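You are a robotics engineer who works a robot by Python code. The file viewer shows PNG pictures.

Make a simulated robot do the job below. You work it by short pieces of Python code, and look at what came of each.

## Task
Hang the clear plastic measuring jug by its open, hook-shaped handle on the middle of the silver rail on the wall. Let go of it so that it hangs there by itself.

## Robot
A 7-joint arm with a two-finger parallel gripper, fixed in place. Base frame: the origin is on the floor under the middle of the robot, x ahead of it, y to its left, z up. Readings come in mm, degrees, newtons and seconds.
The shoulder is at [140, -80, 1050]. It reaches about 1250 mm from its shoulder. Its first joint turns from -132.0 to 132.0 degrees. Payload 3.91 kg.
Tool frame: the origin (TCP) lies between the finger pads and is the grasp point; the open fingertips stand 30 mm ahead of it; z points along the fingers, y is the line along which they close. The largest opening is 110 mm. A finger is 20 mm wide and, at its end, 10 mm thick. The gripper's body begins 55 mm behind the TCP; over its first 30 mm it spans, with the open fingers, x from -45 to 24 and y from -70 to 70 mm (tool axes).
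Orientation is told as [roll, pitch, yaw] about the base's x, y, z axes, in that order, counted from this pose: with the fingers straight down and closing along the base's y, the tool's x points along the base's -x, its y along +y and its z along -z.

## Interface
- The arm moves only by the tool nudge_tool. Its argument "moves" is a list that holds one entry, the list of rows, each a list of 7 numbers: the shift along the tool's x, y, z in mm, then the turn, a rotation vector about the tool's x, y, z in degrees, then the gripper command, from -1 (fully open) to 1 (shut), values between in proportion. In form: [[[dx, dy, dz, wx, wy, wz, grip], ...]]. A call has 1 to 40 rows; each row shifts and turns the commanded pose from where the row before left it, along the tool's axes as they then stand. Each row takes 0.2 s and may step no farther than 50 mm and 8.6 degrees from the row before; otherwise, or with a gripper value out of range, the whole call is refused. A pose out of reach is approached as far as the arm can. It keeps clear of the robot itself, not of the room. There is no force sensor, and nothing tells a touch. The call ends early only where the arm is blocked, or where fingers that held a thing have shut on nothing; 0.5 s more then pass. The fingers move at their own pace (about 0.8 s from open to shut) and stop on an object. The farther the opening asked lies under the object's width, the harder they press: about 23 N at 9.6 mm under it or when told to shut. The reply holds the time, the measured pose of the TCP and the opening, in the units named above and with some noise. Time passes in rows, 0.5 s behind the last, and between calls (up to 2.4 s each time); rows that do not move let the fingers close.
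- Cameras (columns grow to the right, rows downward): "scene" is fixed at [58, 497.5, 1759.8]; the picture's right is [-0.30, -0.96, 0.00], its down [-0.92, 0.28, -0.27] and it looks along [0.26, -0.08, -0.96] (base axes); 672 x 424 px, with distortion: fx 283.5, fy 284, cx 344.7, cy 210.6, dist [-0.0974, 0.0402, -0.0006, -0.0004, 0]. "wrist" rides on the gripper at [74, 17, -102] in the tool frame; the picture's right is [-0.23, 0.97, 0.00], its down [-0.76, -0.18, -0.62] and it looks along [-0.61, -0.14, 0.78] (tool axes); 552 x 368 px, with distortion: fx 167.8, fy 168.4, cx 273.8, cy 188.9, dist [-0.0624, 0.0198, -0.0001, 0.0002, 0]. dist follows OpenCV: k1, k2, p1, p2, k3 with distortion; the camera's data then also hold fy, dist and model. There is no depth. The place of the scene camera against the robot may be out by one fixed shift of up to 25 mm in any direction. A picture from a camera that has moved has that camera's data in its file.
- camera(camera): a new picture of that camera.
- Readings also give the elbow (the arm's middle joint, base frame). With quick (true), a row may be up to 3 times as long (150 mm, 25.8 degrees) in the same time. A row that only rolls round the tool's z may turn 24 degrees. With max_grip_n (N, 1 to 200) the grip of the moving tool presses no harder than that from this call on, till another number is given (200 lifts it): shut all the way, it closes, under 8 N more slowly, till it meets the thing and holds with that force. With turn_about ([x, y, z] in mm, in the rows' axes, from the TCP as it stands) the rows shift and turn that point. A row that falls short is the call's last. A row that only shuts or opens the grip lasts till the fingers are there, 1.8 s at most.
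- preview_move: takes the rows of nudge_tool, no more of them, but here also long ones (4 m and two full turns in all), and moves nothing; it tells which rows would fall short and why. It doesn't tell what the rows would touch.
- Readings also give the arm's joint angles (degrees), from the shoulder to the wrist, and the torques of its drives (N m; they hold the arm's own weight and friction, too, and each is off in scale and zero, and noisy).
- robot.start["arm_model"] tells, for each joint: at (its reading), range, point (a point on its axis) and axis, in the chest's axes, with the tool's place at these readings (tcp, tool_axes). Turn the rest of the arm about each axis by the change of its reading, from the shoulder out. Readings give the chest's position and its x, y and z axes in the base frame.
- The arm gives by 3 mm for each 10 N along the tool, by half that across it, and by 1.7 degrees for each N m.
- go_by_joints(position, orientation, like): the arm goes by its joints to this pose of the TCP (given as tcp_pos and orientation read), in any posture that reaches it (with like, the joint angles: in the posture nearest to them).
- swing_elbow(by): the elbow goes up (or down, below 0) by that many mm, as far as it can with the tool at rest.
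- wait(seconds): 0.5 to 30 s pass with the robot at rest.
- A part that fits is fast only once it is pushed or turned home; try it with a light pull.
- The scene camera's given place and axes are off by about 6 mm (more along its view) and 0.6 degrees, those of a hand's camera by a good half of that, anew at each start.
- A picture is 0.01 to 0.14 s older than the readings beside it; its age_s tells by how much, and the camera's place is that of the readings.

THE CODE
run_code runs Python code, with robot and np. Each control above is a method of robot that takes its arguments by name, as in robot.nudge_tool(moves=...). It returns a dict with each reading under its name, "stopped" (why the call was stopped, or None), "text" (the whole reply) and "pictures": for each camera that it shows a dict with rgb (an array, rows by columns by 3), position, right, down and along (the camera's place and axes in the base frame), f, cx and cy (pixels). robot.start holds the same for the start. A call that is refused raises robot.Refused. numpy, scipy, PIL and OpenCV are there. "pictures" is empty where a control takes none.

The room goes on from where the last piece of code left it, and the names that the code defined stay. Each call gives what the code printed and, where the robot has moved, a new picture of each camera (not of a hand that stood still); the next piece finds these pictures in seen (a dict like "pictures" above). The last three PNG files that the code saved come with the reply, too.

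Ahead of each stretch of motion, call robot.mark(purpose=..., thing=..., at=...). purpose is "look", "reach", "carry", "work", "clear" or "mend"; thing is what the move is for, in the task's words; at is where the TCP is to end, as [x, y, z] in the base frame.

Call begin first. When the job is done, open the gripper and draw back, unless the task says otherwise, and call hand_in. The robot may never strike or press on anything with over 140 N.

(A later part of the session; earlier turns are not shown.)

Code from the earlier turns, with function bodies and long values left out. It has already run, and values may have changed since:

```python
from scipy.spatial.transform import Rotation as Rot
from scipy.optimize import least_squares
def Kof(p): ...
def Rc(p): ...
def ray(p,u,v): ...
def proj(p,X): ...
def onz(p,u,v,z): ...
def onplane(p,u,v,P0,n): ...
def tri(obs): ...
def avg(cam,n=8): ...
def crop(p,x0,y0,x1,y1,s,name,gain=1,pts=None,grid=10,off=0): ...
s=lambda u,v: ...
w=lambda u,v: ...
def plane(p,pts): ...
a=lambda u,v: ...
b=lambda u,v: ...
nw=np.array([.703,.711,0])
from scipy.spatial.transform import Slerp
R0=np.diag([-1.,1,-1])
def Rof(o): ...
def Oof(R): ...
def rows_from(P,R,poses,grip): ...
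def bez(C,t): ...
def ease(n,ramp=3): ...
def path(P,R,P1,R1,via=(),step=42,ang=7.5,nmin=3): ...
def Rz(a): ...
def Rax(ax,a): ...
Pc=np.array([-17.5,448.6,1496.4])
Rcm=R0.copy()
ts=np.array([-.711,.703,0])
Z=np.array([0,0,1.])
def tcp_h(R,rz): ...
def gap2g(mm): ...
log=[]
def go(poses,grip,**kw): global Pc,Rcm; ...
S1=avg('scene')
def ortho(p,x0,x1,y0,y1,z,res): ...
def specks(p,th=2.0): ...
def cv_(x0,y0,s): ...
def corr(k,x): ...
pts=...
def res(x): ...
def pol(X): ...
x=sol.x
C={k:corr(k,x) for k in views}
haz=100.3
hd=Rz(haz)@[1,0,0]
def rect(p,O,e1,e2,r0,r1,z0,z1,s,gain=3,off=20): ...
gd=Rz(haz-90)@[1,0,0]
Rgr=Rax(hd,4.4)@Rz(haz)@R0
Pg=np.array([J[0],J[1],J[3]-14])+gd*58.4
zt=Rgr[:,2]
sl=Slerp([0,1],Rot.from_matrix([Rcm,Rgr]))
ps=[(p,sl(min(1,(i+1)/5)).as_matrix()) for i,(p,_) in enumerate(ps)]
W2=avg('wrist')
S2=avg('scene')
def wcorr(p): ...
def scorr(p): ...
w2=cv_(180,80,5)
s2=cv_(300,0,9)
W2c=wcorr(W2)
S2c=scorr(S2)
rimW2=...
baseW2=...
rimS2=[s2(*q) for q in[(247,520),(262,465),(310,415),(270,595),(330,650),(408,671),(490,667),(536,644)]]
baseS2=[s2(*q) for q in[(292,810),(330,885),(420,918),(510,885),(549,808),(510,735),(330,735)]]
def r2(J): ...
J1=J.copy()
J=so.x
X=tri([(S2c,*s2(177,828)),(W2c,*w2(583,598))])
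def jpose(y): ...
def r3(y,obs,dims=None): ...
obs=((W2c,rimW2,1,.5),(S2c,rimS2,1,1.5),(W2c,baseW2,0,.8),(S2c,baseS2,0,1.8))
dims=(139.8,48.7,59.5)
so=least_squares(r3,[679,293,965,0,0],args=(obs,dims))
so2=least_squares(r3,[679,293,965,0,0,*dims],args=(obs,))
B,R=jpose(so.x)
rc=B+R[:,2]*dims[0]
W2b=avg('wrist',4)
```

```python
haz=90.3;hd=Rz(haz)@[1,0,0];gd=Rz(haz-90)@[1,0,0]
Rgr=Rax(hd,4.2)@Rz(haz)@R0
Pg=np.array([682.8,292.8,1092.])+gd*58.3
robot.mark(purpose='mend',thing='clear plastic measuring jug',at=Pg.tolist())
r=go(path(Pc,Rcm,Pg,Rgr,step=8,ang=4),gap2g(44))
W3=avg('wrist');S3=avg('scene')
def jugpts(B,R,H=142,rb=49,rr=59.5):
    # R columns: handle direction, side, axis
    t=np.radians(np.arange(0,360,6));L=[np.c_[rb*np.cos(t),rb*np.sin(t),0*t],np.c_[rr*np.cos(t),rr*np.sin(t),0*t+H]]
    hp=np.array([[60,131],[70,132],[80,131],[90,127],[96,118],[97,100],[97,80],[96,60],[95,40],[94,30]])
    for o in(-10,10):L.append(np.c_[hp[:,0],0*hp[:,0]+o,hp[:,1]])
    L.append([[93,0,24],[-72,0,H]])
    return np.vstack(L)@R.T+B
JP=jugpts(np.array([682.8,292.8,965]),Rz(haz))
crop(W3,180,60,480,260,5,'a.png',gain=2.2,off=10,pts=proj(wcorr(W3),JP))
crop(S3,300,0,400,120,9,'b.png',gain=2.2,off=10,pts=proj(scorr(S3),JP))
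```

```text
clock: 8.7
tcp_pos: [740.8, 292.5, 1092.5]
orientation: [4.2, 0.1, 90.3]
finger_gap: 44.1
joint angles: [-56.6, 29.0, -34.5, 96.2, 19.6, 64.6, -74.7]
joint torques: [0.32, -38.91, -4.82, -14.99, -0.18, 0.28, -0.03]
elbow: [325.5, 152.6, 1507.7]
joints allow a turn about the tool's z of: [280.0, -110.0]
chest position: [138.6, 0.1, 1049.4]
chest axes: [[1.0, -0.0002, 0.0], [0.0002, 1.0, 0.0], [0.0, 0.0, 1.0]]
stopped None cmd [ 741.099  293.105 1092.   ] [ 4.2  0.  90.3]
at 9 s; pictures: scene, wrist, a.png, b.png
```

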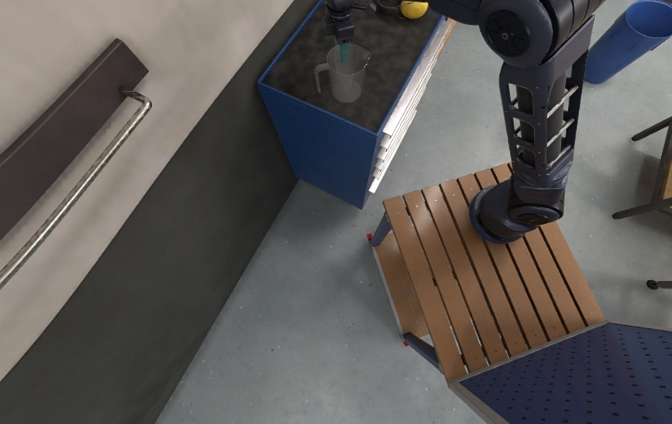

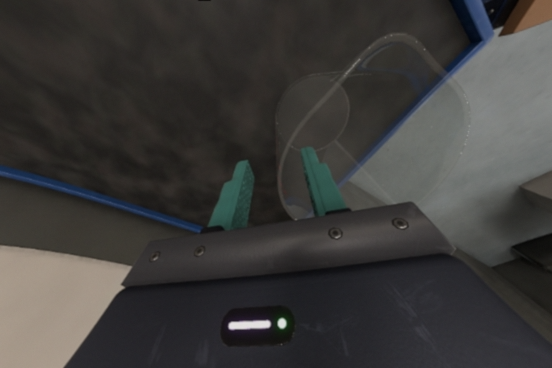

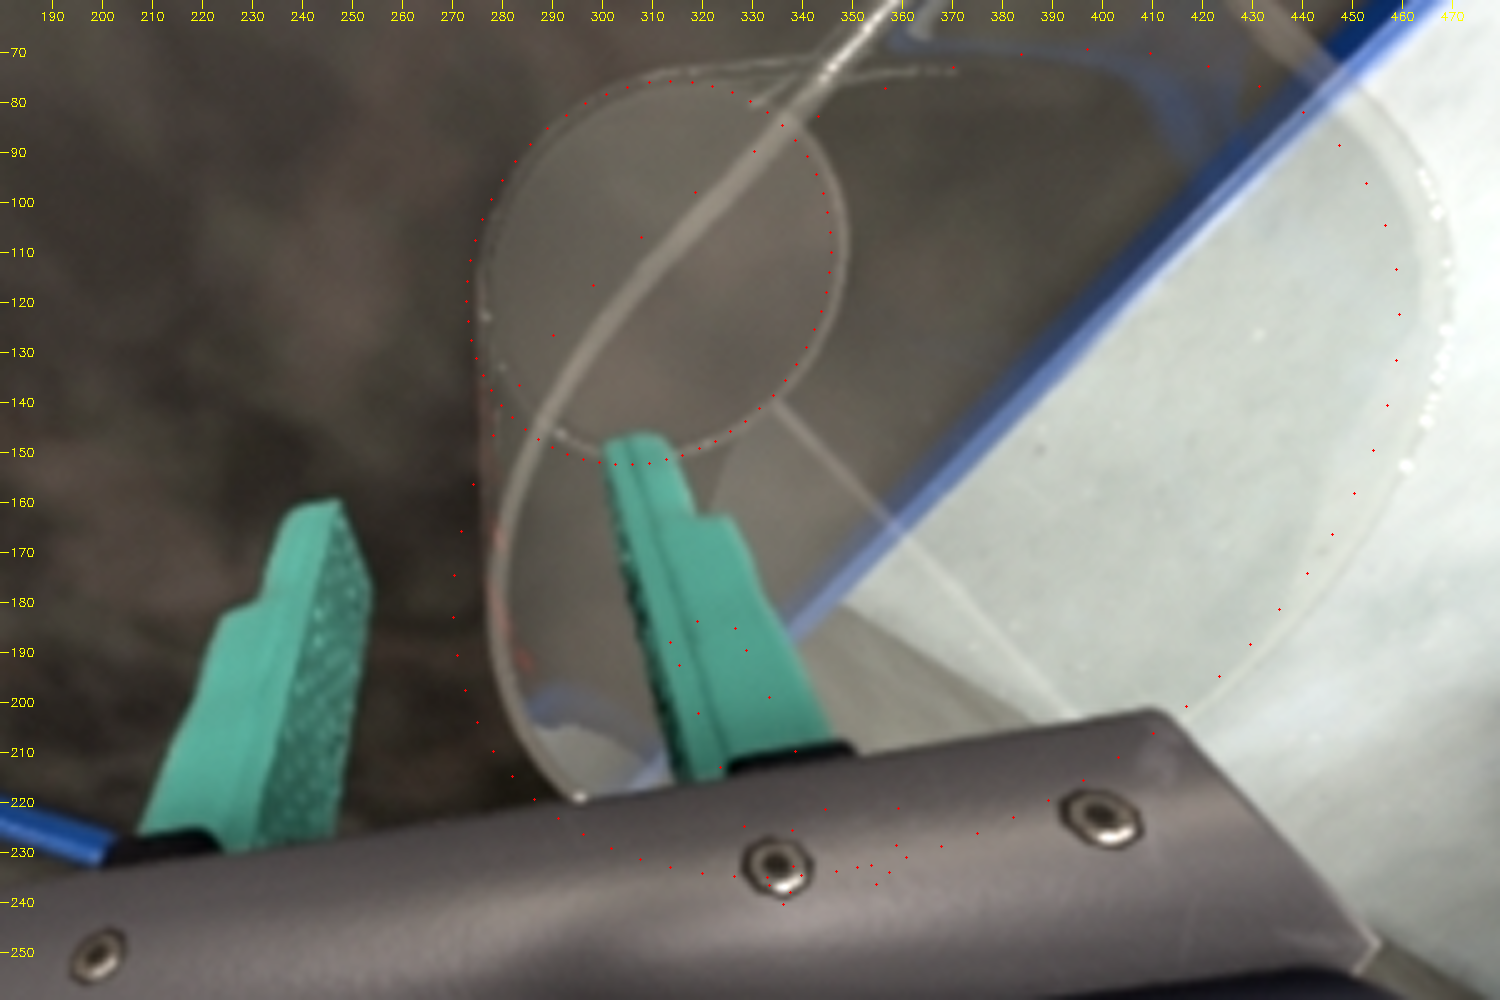

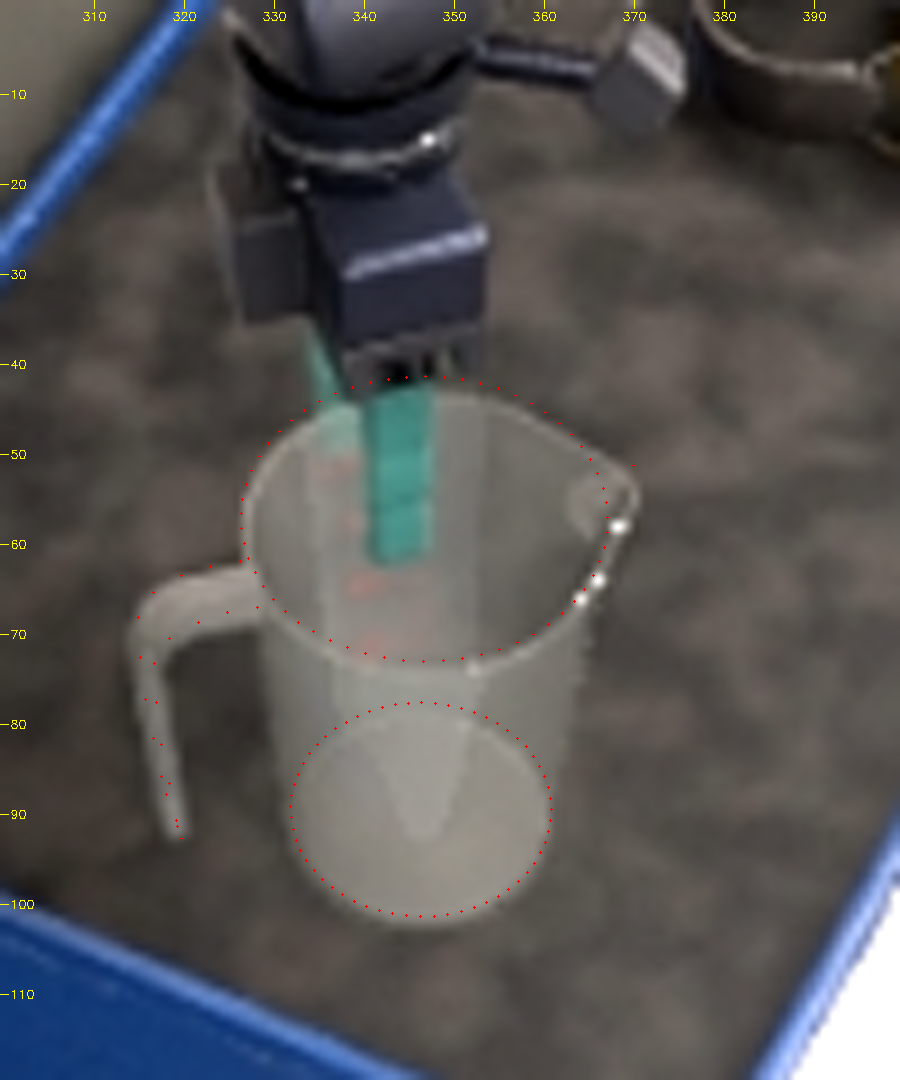

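```python
w3=cv_(180,60,5);W3c=wcorr(W3);S3c=scorr(S3)
rimW3=[w3(*q) for q in[(580,797),(530,735),(503,660),(498,580),(515,490),(570,380),(1438,211),(1446,330),(1428,421),(1406,465),(1330,585),(1260,663),(1200,715)]]
baseW3=[w3(*q) for q in[(486,316),(502,367),(560,434),(720,440),(780,392),(830,315),(845,240),(825,160),(690,80),(560,130),(500,220)]]
rimS3=[s2(*q) for q in[(247,520),(262,465),(310,418),(270,595),(330,650),(408,671),(475,669),(536,644),(460,394)]]
obs=((W2c,rimW2,1,.5),(W3c,rimW3,1,.5),(S3c,rimS3,1,1.5),(W2c,baseW2,0,1.2),(W3c,baseW3,0,.8),(S2c,baseS2,0,1.8))
so2=least_squares(r3,[679,293,965,0,0,*dims],args=(obs,));print(so2.x,so2.fun.round(1))
B,R=jpose(so2.x);rc=B+R[:,2]*so2.x[5];print('rim centre',rc,'in tool',Rgr.T@(rc-Pg),'axis',R[:,2])
# fingertips check in the wrist picture
Pm=np.array(log[-1]['tcp_pos']);Rm=Rof(log[-1]['orientation'])
print(W3['position'],Pg+Rgr@[74,17,-102],Pm+Rm@[74,17,-102])
F=np.array([[10,-22,30],[-10,-22,30],[10,22,30],[10,32,30],[10,-32,30]])
Pt=W3['position']-Rm@[74,17,-102]
print(proj(W3c,F@Rm.T+Pt),proj(W3,F@Rm.T+Pt),[w3(*q) for q in[(340,499),(372,585),(603,442),(662,434),(288,510)]])
print(Rm.T@Rc(W3))
```

```text
[679.887 292.389 967.094   0.016  -0.983 141.21   48.207  59.174] [ 2.7  0.3  0.5 -0.1 -0.1 -0.2 -1.2  0.3  2.8 -0.1 -2.5 -1.6 -0.6  0.3  1.   0.3 -0.8 -0.7  0.7 -0.  -0.1  0.  -0.3  0.1  0.4 -0.2 -0.1  0.6  0.1  0.3 -0.5
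 -2.6  4.2  3.8  1.6 -0.4 -2.1 -2.3 -1.2  1.1  1.5  3.1 -1.5 -2.6 -2.7 -0.2 -0.8  0.6  1.4  1.1  0.1 -0.1 -1.3  0.7  0.3 -0.  -1.2 -0.7 -0.5  0.5]
rim centre [ 677.465  292.349 1108.284] in tool [  0.423  64.659 -11.579] axis [-0.017 -0.     1.   ]
[ 730.5  218.2 1194.3] [ 732.003  219.057 1194.971] [ 731.703  218.631 1195.6  ]
[[247.566 157.241]
 [254.252 175.746]
 [297.502 146.798]
 [309.41  144.367]
 [236.85  159.536]] [[247.12  158.691]
 [253.8   176.981]
 [296.629 148.263]
 [308.42  145.836]
 [236.482 160.983]] [(247.6, 159.4), (254.0, 176.6), (300.2, 148.0), (312.0, 146.4), (237.2, 161.6)]
[[-0.225 -0.763 -0.607]
 [ 0.974 -0.175 -0.14 ]
 [ 0.001 -0.623  0.782]]
at 9 s; pictures: none, as the robot has not moved
```

```python
Pg=Pg+Rgr@[0,4.5,2]
robot.mark(purpose='reach',thing='clear plastic measuring jug',at=Pg.tolist())
ps=path(Pc,Rcm,Pg,Rgr,step=8)+[(Pg,Rgr)]*4
r=go(ps,[gap2g(30),gap2g(18),gap2g(12),1,1,1,1])
W4=avg('wrist',4)
PL=Pg+[-12,5,80]
robot.mark(purpose='carry',thing='clear plastic measuring jug',at=PL.tolist())
r=go(path(Pc,Rcm,PL,Rgr,via=[Pg+[0,0,45]],step=24),1)
W5=avg('wrist');S5=avg('scene')
crop(W4,220,20,490,240,4,'a.png',gain=2.0,off=10)
crop(W5,220,20,490,240,5,'b.png',gain=2.0,off=10)
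crop(S5,295,0,395,100,10,'c.png',gain=2.2,off=10)
```

```text
clock: 10.5
tcp_pos: [737.0, 292.6, 1090.3]
orientation: [4.0, 0.2, 90.3]
finger_gap: 4.6
joint angles: [-57.6, 28.9, -35.5, 96.9, 19.9, 64.2, -74.8]
joint torques: [-0.08, -37.88, -4.29, -13.76, -0.07, 0.32, -0.04]
elbow: [319.5, 155.0, 1507.9]
joints allow a turn about the tool's z of: [280.0, -110.0]
chest position: [138.6, 0.1, 1049.4]
chest axes: [[1.0, -0.0002, 0.0], [0.0002, 1.0, 0.0], [0.0, 0.0, 1.0]]
stopped None cmd [ 736.465  293.081 1090.335] [ 4.2 -0.  90.3]
clock: 12.3
tcp_pos: [726.6, 296.9, 1169.6]
orientation: [4.1, 0.1, 90.3]
finger_gap: 4.6
joint angles: [-59.6, 24.6, -36.8, 93.3, 17.0, 71.2, -71.5]
joint torques: [1.13, -36.61, -4.2, -16.69, -0.1, 0.5, -0.2]
elbow: [292.3, 129.5, 1525.8]
joints allow a turn about the tool's z of: [280.0, -110.0]
chest position: [138.7, 0.1, 1049.4]
chest axes: [[1.0, -0.0002, -0.0001], [0.0002, 1.0, 0.0], [0.0001, 0.0, 1.0]]
stopped None cmd [ 724.465  298.081 1170.335] [ 4.2  0.  90.3]
at 12 s; pictures: scene, wrist, a.png, b.png, c.png
```

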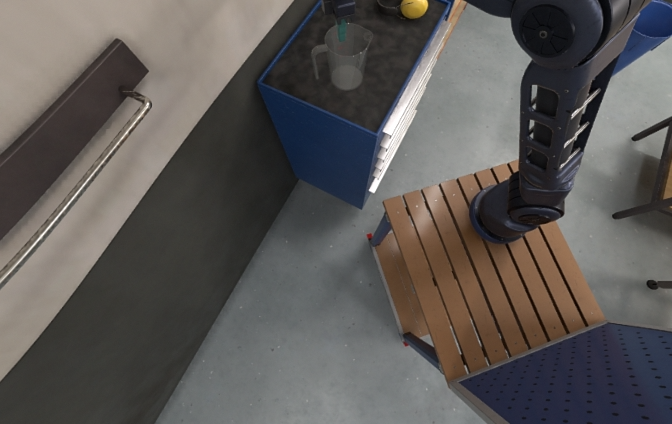

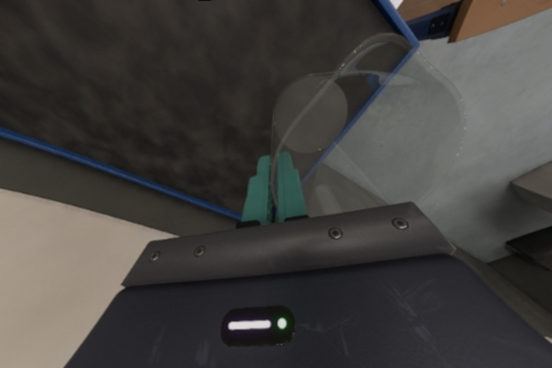

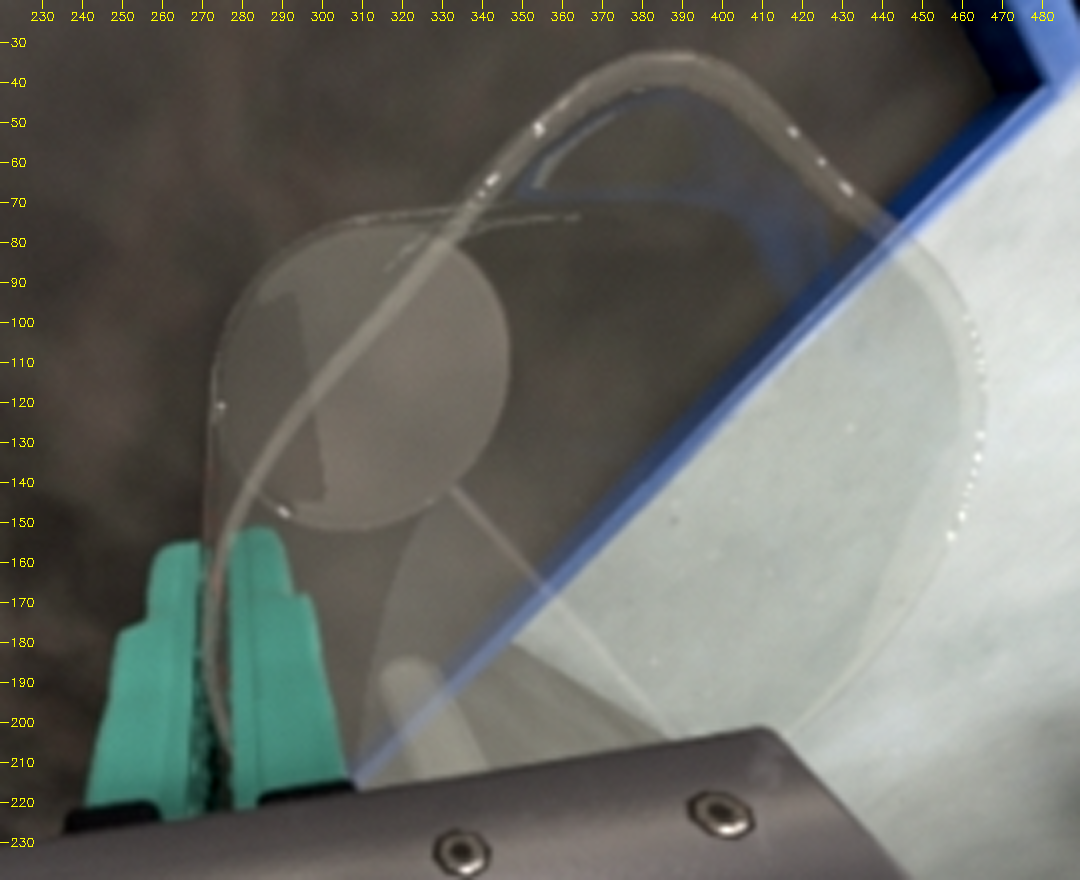

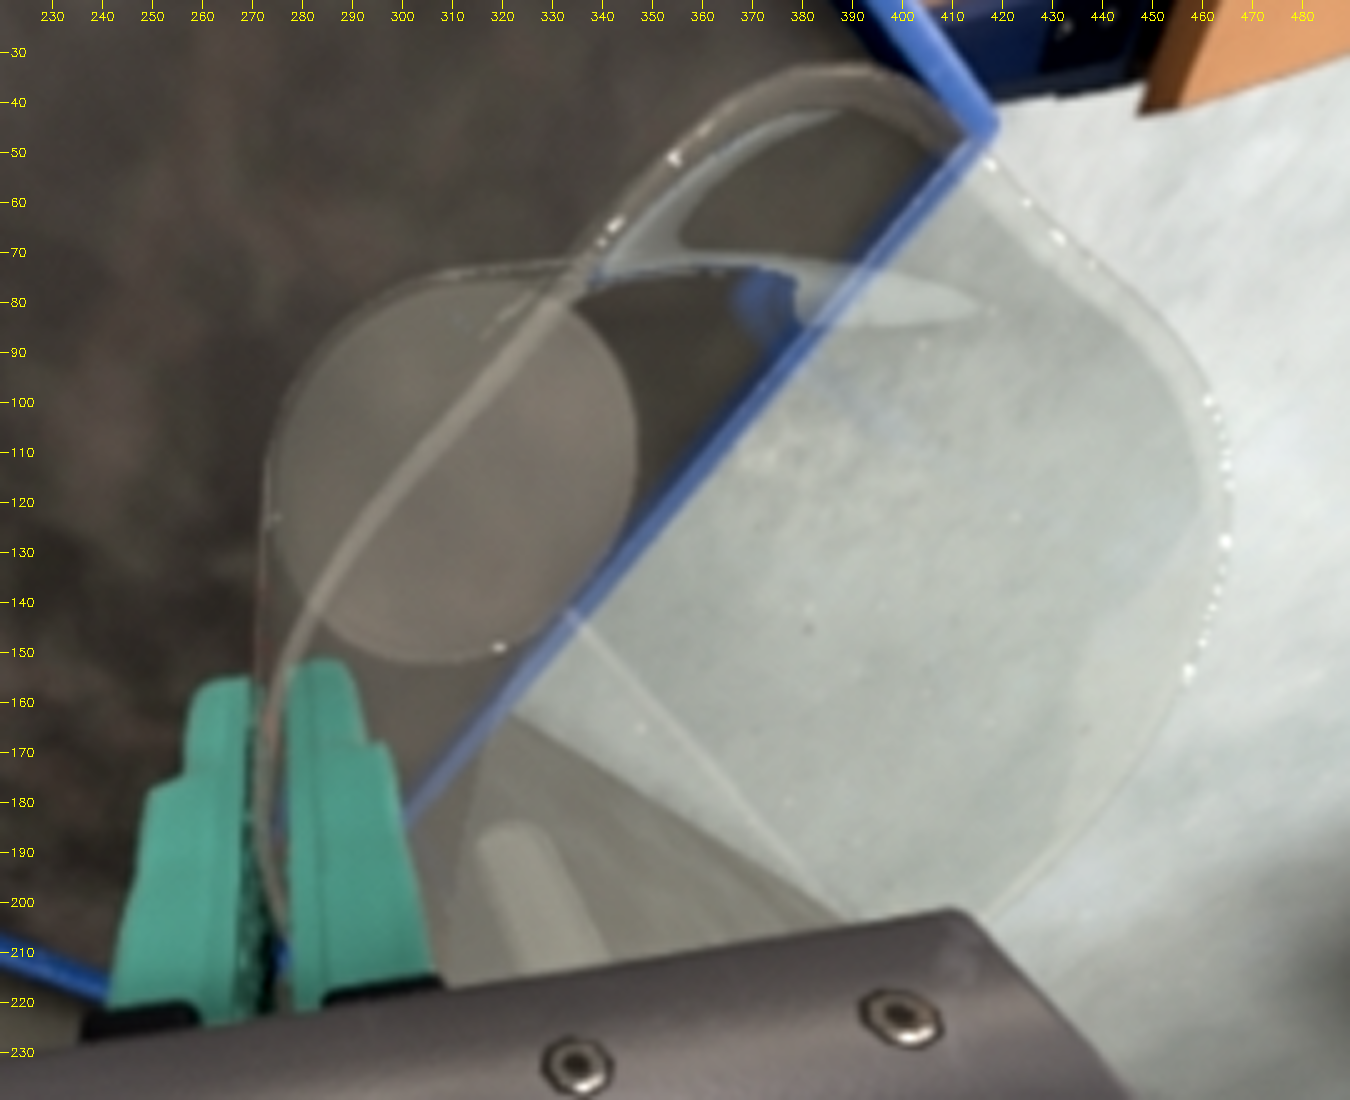

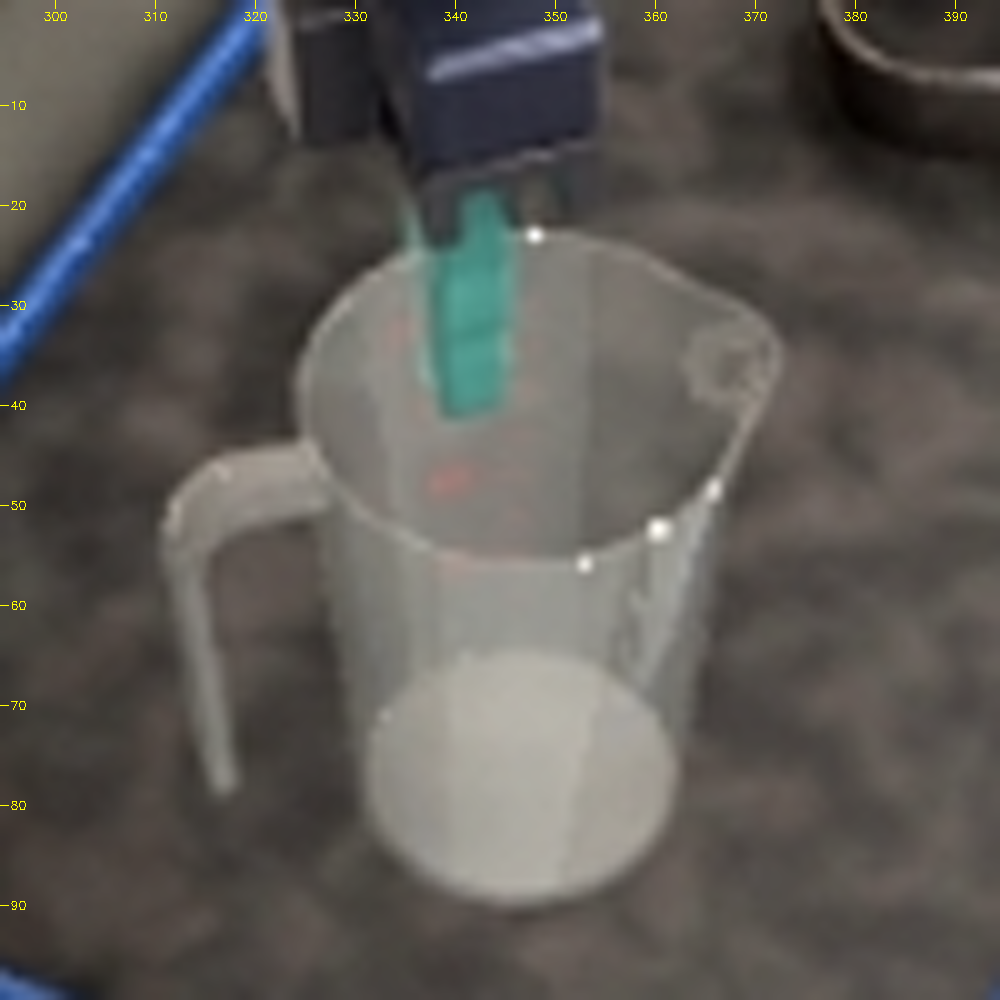

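```python
Rj_t=Rgr.T@Rz(90.3);Bj_t=Rgr.T@(np.array([678.3,292.4,966.5])-Pg);print(Rj_t,Bj_t)
n1,d1,_=plane(C['S'],[a(583,343),a(400,575),a(200,815),a(0,1040)])
n2,d2,_=plane(C['W0'],[b(370,556),b(700,402),b(1060,255)])
for q in [a(583,343),a(0,1040)]:
    X=onplane(C['S'],*q,C['W0']['position'],n2);print(X,X@nw,X@ts)
def Rtool(tilt,az=45.2):
    return Rax(Rz(az+90)@[1,0,0],-tilt)@Rz(az)@Rj_t.T
P6=nw*630+ts*370+Z*1420;R6=Rtool(33)
ps=path(Pc,Rcm,P6,R6,via=[nw*620+ts*0+Z*1370],step=40)
pv=robot.preview_move(moves=[rows_from(Pc,Rcm,ps,1)])['text'];print(len(ps),pv)
assert 'every row' in pv
robot.mark(purpose='carry',thing='clear plastic measuring jug',at=P6.tolist())
r=go(ps,1)
W6=avg('wrist');S6=avg('scene')
crop(W6,0,0,552,300,3,'a.png',gain=1.3,grid=20)
crop(S6,0,100,330,424,4,'b.png',gain=1.3,grid=20)
```

```text
[[-1.    -0.     0.   ]
 [-0.     0.997  0.073]
 [-0.     0.073 -0.997]] [  0.376  48.942 127.762]
[ 499.897  760.247 1311.892] 891.9633086196789 179.0268837380383
[ 237.472 1017.909 1312.014] 890.6760258328874 546.7472251807499
21 every row is in reach
clock: 17.1
tcp_pos: [181.5, 708.2, 1420.1]
orientation: [4.4, -32.6, 45.0]
finger_gap: 4.6
joint angles: [-110.1, 18.1, -25.0, 73.9, -12.1, 62.5, 44.8]
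joint torques: [-0.08, -35.62, -1.77, -17.76, -0.59, -0.47, 0.06]
elbow: [85.0, 120.3, 1551.4]
joints allow a turn about the tool's z of: [130.0, -230.0]
chest position: [138.6, 0.1, 1049.4]
chest axes: [[1.0, -0.0002, 0.0], [0.0002, 1.0, 0.0], [0.0, 0.0, 1.0]]
stopped None cmd [ 179.82  708.04 1420.  ] [  4.2 -33.   45.2]
at 17 s; pictures: scene, wrist, a.png, b.png
```

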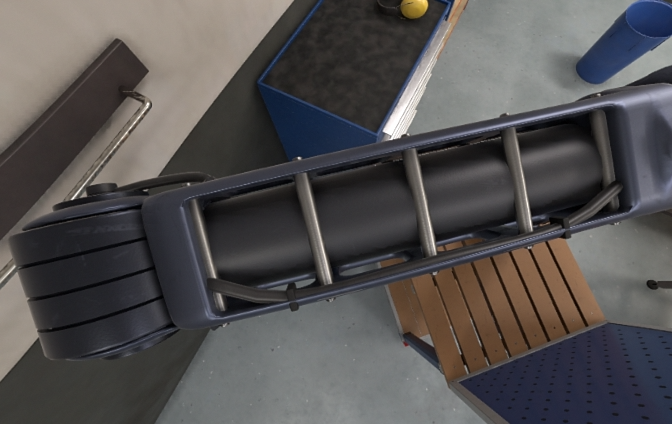

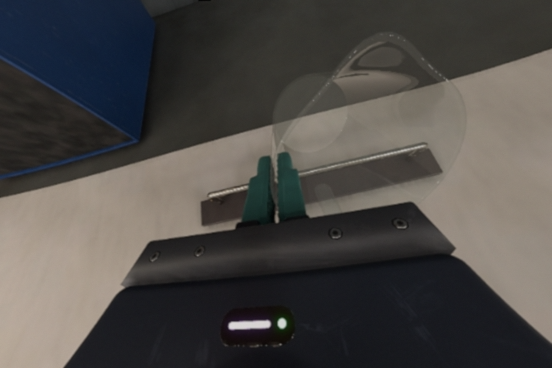

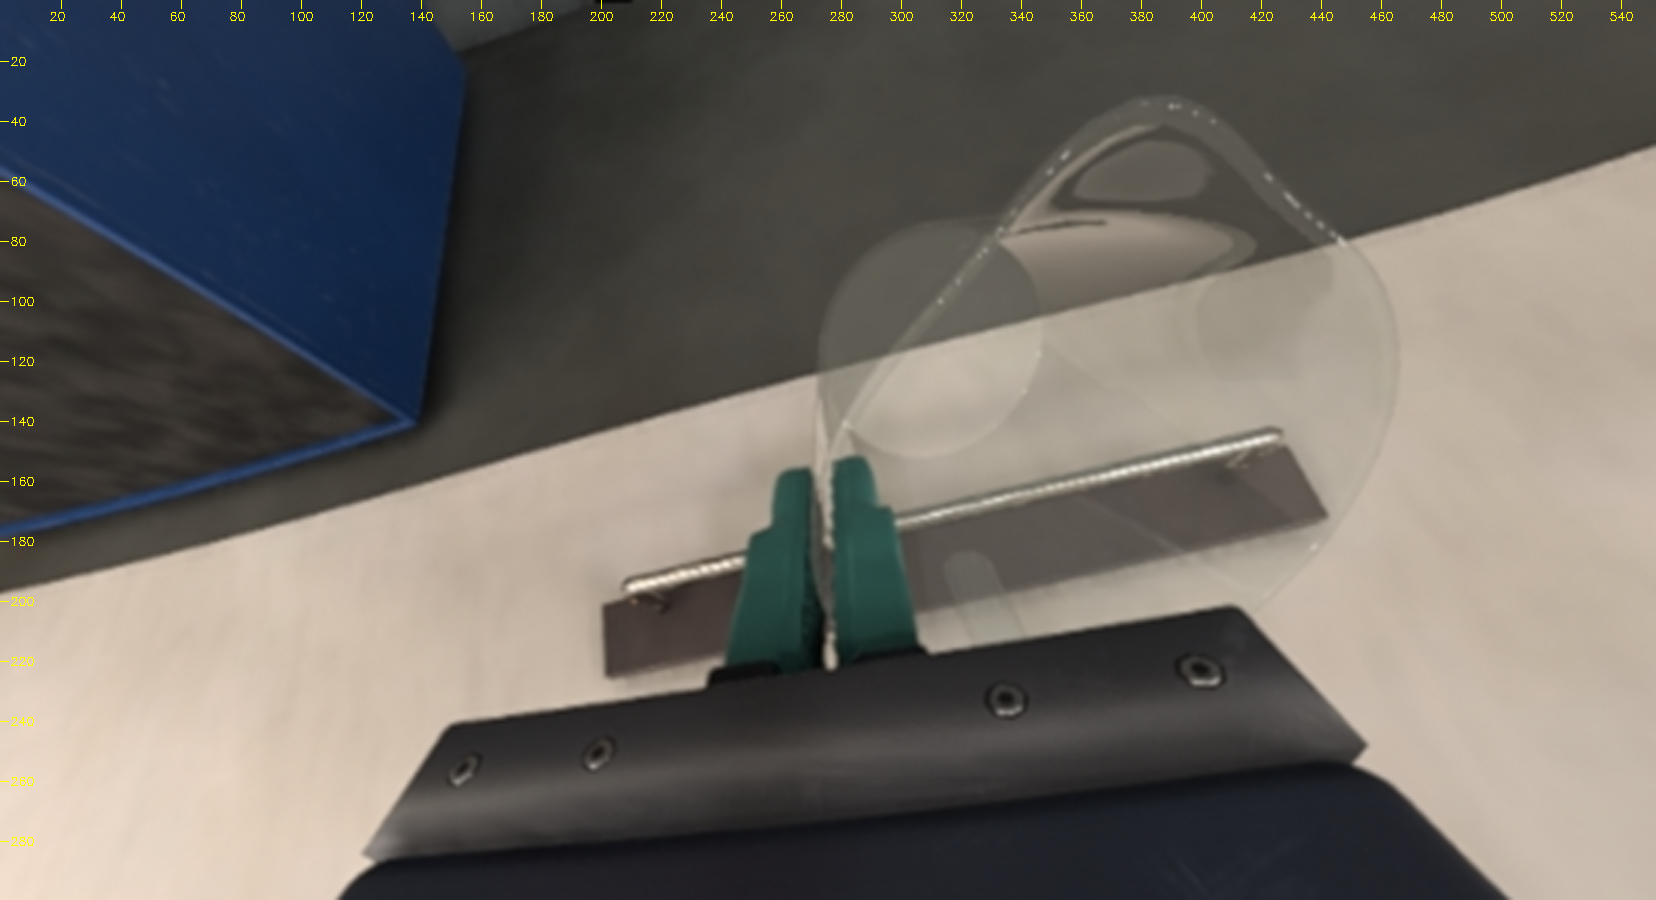

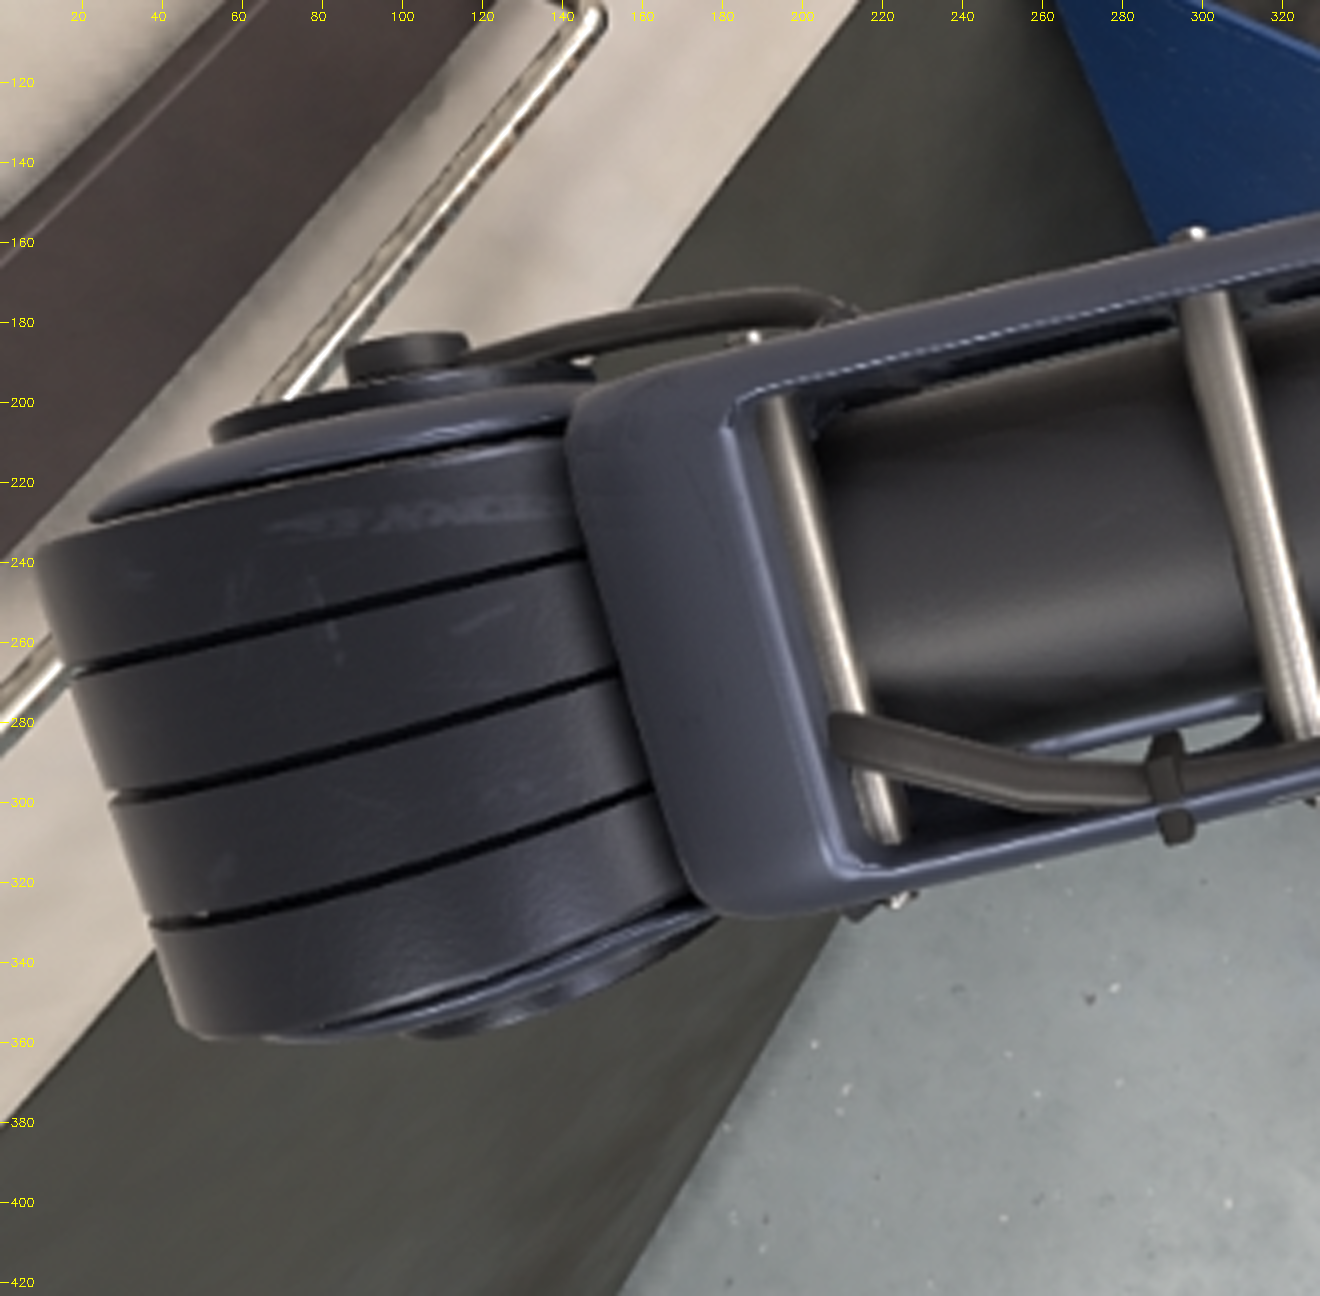

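```python
crop(W6,190,170,260,235,14,'a.png',gain=1.4,grid=5)
crop(W6,290,130,450,220,9,'b.png',gain=2,off=50,grid=10)
crop(S1,95,25,170,125,11,'c.png',gain=1.8,grid=5)
```

```text
at 17 s; pictures: a.png, b.png, c.png
```

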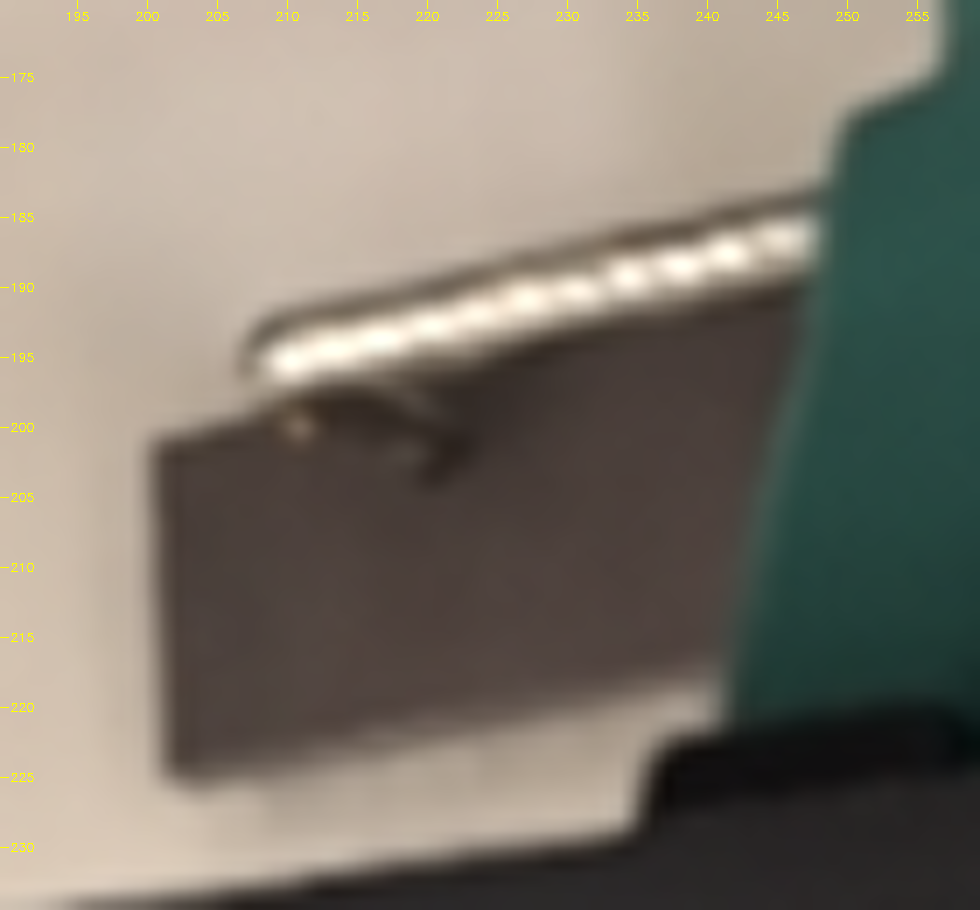

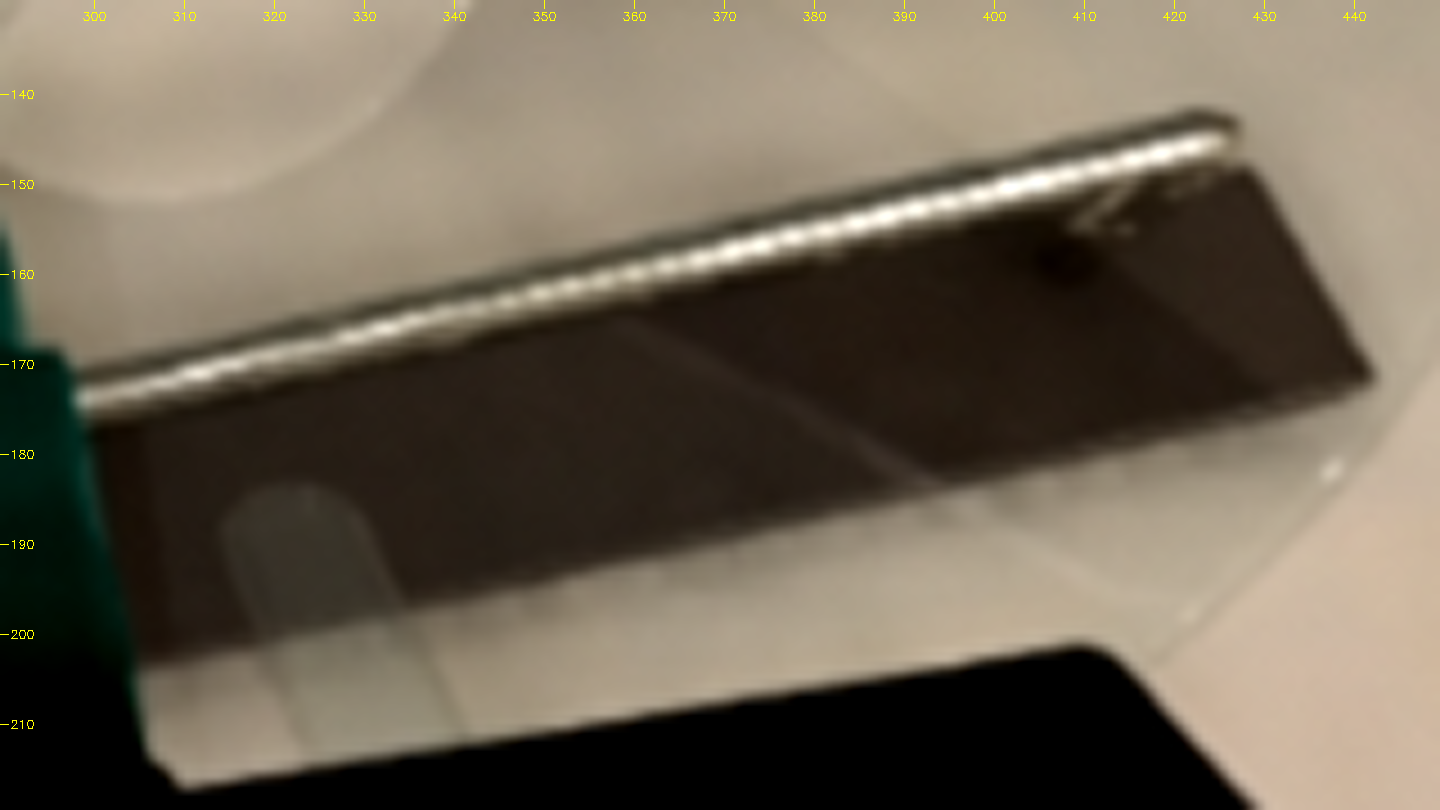

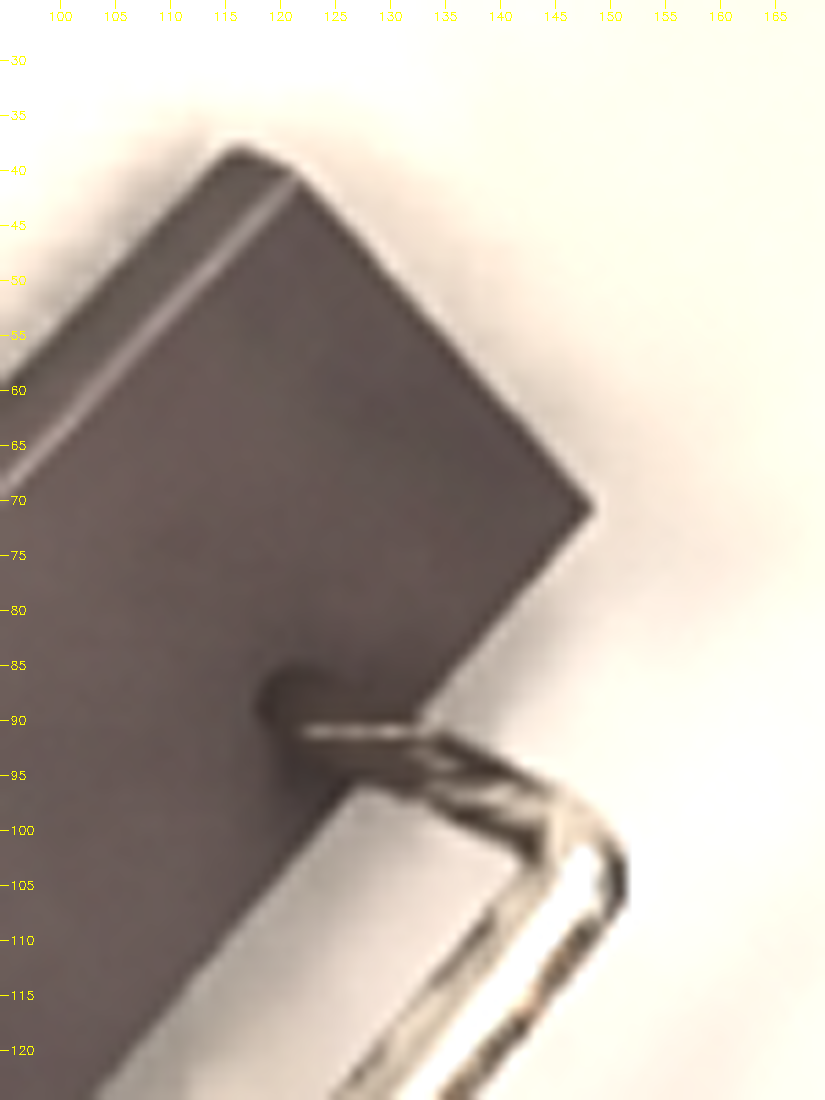

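```python
wa=cv_(190,170,14);wb=cv_(290,130,9);sc=cv_(95,25,11)
nw=nw/np.linalg.norm(nw);ts=np.cross(Z,nw)
def nsz(X): return np.array([X@nw,X@ts,X[2]]).round(1)
for name,Wc,Sc in(('corr',wcorr(W6),C['S']),('raw',W6,S1)):
    print(name)
    for nm,q,p in(('board low',sc(596,508),wa(150,438)),('board top',sc(298,174),wa(163,770)),('foot',sc(294,706),wa(432,445)),('bend',sc(583,856),wa(277,362))):
        X,e=tri([(Sc,*q),(Wc,*p)]);print(nm,nsz(X),np.round(e,1).tolist())
    n1,d1,_=plane(Sc,[a(583,343),a(400,575),a(200,815),a(0,1040)])
    for q in[wa(277,362),wa(780,238),wb(100,397),wb(640,271),wb(1020,186),wb(1215,138)]:
        print(nsz(onplane(Wc,*q,Sc['position'],n1)))
    print('board far',nsz(onplane(Wc,*wb(1377,374),nw*985,nw)),nsz(onplane(Wc,*wb(1066,262),nw*985,nw)))
# rail silhouette in the scene picture
g=S1['rgb'].mean(2)
for v in(130,200,260):
    u0=int(np.interp(v,[105,163,223,279],[145,99.5,49.5,0]));print(v,u0-13,g[v,u0-13:u0+14].round(0))
Wc=wcorr(W6);Pm=W6['position']-Rof(log[-1]['orientation'])@[74,17,-102];Rm=Rof(log[-1]['orientation'])
print(Pm,log[-1]['tcp_pos'])
JP=jugpts(Pm+Rm@Bj_t,Rm@Rj_t)
crop(W6,220,20,490,240,5,'a.png',gain=1.4,off=10,pts=proj(Wc,JP))
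```

```text
corr
board low [ 977.4   99.  1282.5] [[-0.7, -0.0], [-0.4, -0.2]]
board top [ 980.4   97.7 1356.9] [[-0.5, -0.0], [-0.2, -0.1]]
foot [ 977.9  167.  1299.8] [[-0.0, 0.0], [-0.0, -0.0]]
bend [ 905.   169.5 1301.8] [[-0.7, 0.1], [-0.4, -0.2]]
[ 898.8  174.1 1305.2]
[ 900.4  272.3 1303.6]
[ 898.9  415.2 1304.7]
[ 898.5  563.  1304.9]
[ 896.4  663.6 1306.6]
[ 897.7  716.7 1305.3]
board far [ 985.   800.4 1356.6] [ 985.   731.3 1299. ]
raw
board low [ 973.1  106.2 1283.7] [[0.9, 0.0], [0.5, 0.2]]
board top [ 976.8  104.3 1357.2] [[1.4, 0.0], [0.7, 0.2]]
foot [ 973.8  173.4 1300.9] [[1.7, -0.2], [1.0, 0.3]]
bend [ 900.2  176.3 1303.7] [[1.0, -0.1], [0.6, 0.2]]
[ 903.4  172.9 1301.3]
[ 904.7  272.6 1300.1]
[ 902.9  417.5 1301.7]
[ 902.1  567.4 1302.5]
[ 899.7  669.4 1304.7]
[ 901.   723.3 1303.6]
board far [ 985.   804.3 1356.8] [ 985.   735.  1298.6]
130 112 [119. 120. 123. 123. 124. 123. 124. 124. 103.  96. 111. 105. 101. 110. 138. 186. 208. 131.  67.  55.  58. 101. 138. 140. 138. 139. 140.]
200 55 [131. 132. 133. 133. 133. 134. 136. 129.  90.  80. 106. 114. 106.  91. 113. 197. 231. 152.  87.  81.  76.  71. 104. 148. 149. 146. 146.]
260 3 [136. 136. 136. 136. 138. 140. 134.  99.  91. 109. 117. 115. 107. 104. 117. 148. 201. 225. 156.  92.  78.  82.  90.  99. 131. 152. 153.]
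[ 179.875  708.971 1417.893] [181.5, 708.2, 1420.1]
at 17 s; pictures: a.png
```

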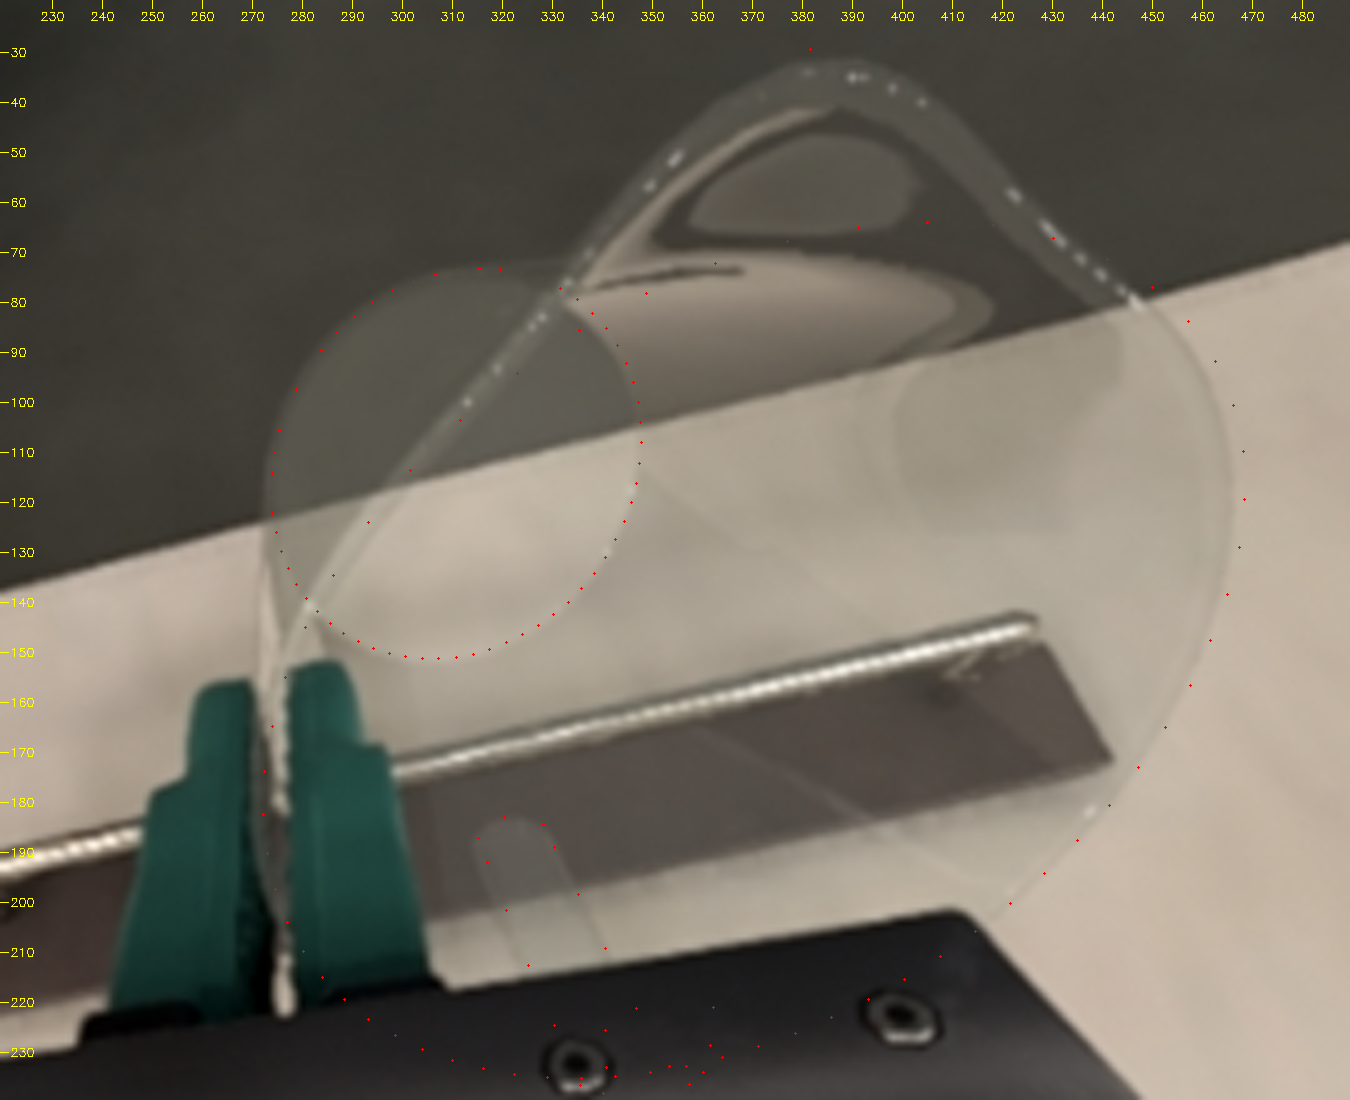

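```python
n1,d1,_=plane(C['S'],[a(583,343),a(400,575),a(200,815),a(0,1040)])
for v,ua,ub in((130,119.8,133.0),(200,62.6,77.1),(260,9.8,26.6)):
    D=np.linalg.norm(onz(C['S'],(ua+ub)/2,v,1302)-C['S']['position']);print('dia',abs((ray(C['S'],ua,v)-ray(C['S'],ub,v))@n1)*D,nsz(onz(C['S'],(ua+ub)/2,v,1302)))
M=nw*901+ts*447+Z*1302.5
def hang(r_,z_,tilt,az=45.2):
    R=Rtool(tilt,az);return M-R@(Bj_t+Rj_t@[r_,0,z_]),R
def railinjug(P,R): return Rj_t.T@(R.T@(M-P)-Bj_t)
P7,R7=hang(75,-18,42)
ps=path(Pc,Rcm,P7,R7,step=24)
print([railinjug(*q).round(0).tolist() for q in ps])
pv=robot.preview_move(moves=[rows_from(Pc,Rcm,ps+[hang(76,100,50),hang(83,114,54)],1)])['text'];print(pv)
assert 'every row' in pv
robot.mark(purpose='carry',thing='clear plastic measuring jug',at=P7.tolist())
r=go(ps,1)
W7=avg('wrist');S7=avg('scene')
RP=np.array([M+ts*k for k in np.linspace(-277,277,21)])
JP=jugpts(Pc+Rcm@Bj_t,Rcm@Rj_t)
crop(W7,100,20,500,260,4,'a.png',gain=1.3,grid=20,pts=proj(wcorr(W7),np.vstack([RP,JP])))
crop(S7,0,160,160,340,6,'b.png',gain=1.4,grid=10,pts=proj(scorr(S7),np.vstack([RP,JP])))
```

```text
dia 16.17549567827378 [ 901.   237.2 1302. ]
dia 15.915009681652764 [ 901.1  396.7 1302. ]
dia 15.728463334924328 [ 901.5  516.8 1302. ]
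[[160.0, 19.0, -119.0], [151.0, 17.0, -111.0], [137.0, 14.0, -97.0], [122.0, 11.0, -81.0], [108.0, 8.0, -65.0], [95.0, 5.0, -48.0], [84.0, 2.0, -32.0], [78.0, 1.0, -22.0], [75.0, 0.0, -18.0]]
every row is in reach
clock: 19.5
tcp_pos: [253.7, 807.7, 1357.7]
orientation: [4.2, -41.7, 44.9]
finger_gap: 4.6
joint angles: [-103.8, 27.9, -25.3, 69.4, -13.4, 49.6, 43.8]
joint torques: [-0.17, -43.74, -3.14, -17.48, -0.67, -0.67, -0.03]
elbow: [91.3, 206.1, 1509.4]
joints allow a turn about the tool's z of: [160.0, -230.0]
chest position: [138.6, 0.2, 1049.4]
chest axes: [[1.0, -0.0002, 0.0], [0.0002, 1.0, -0.0001], [0.0, 0.0001, 1.0]]
stopped None cmd [ 250.952  807.301 1357.971] [  4.2 -42.   45.2]
at 20 s; pictures: scene, wrist, a.png, b.png
```

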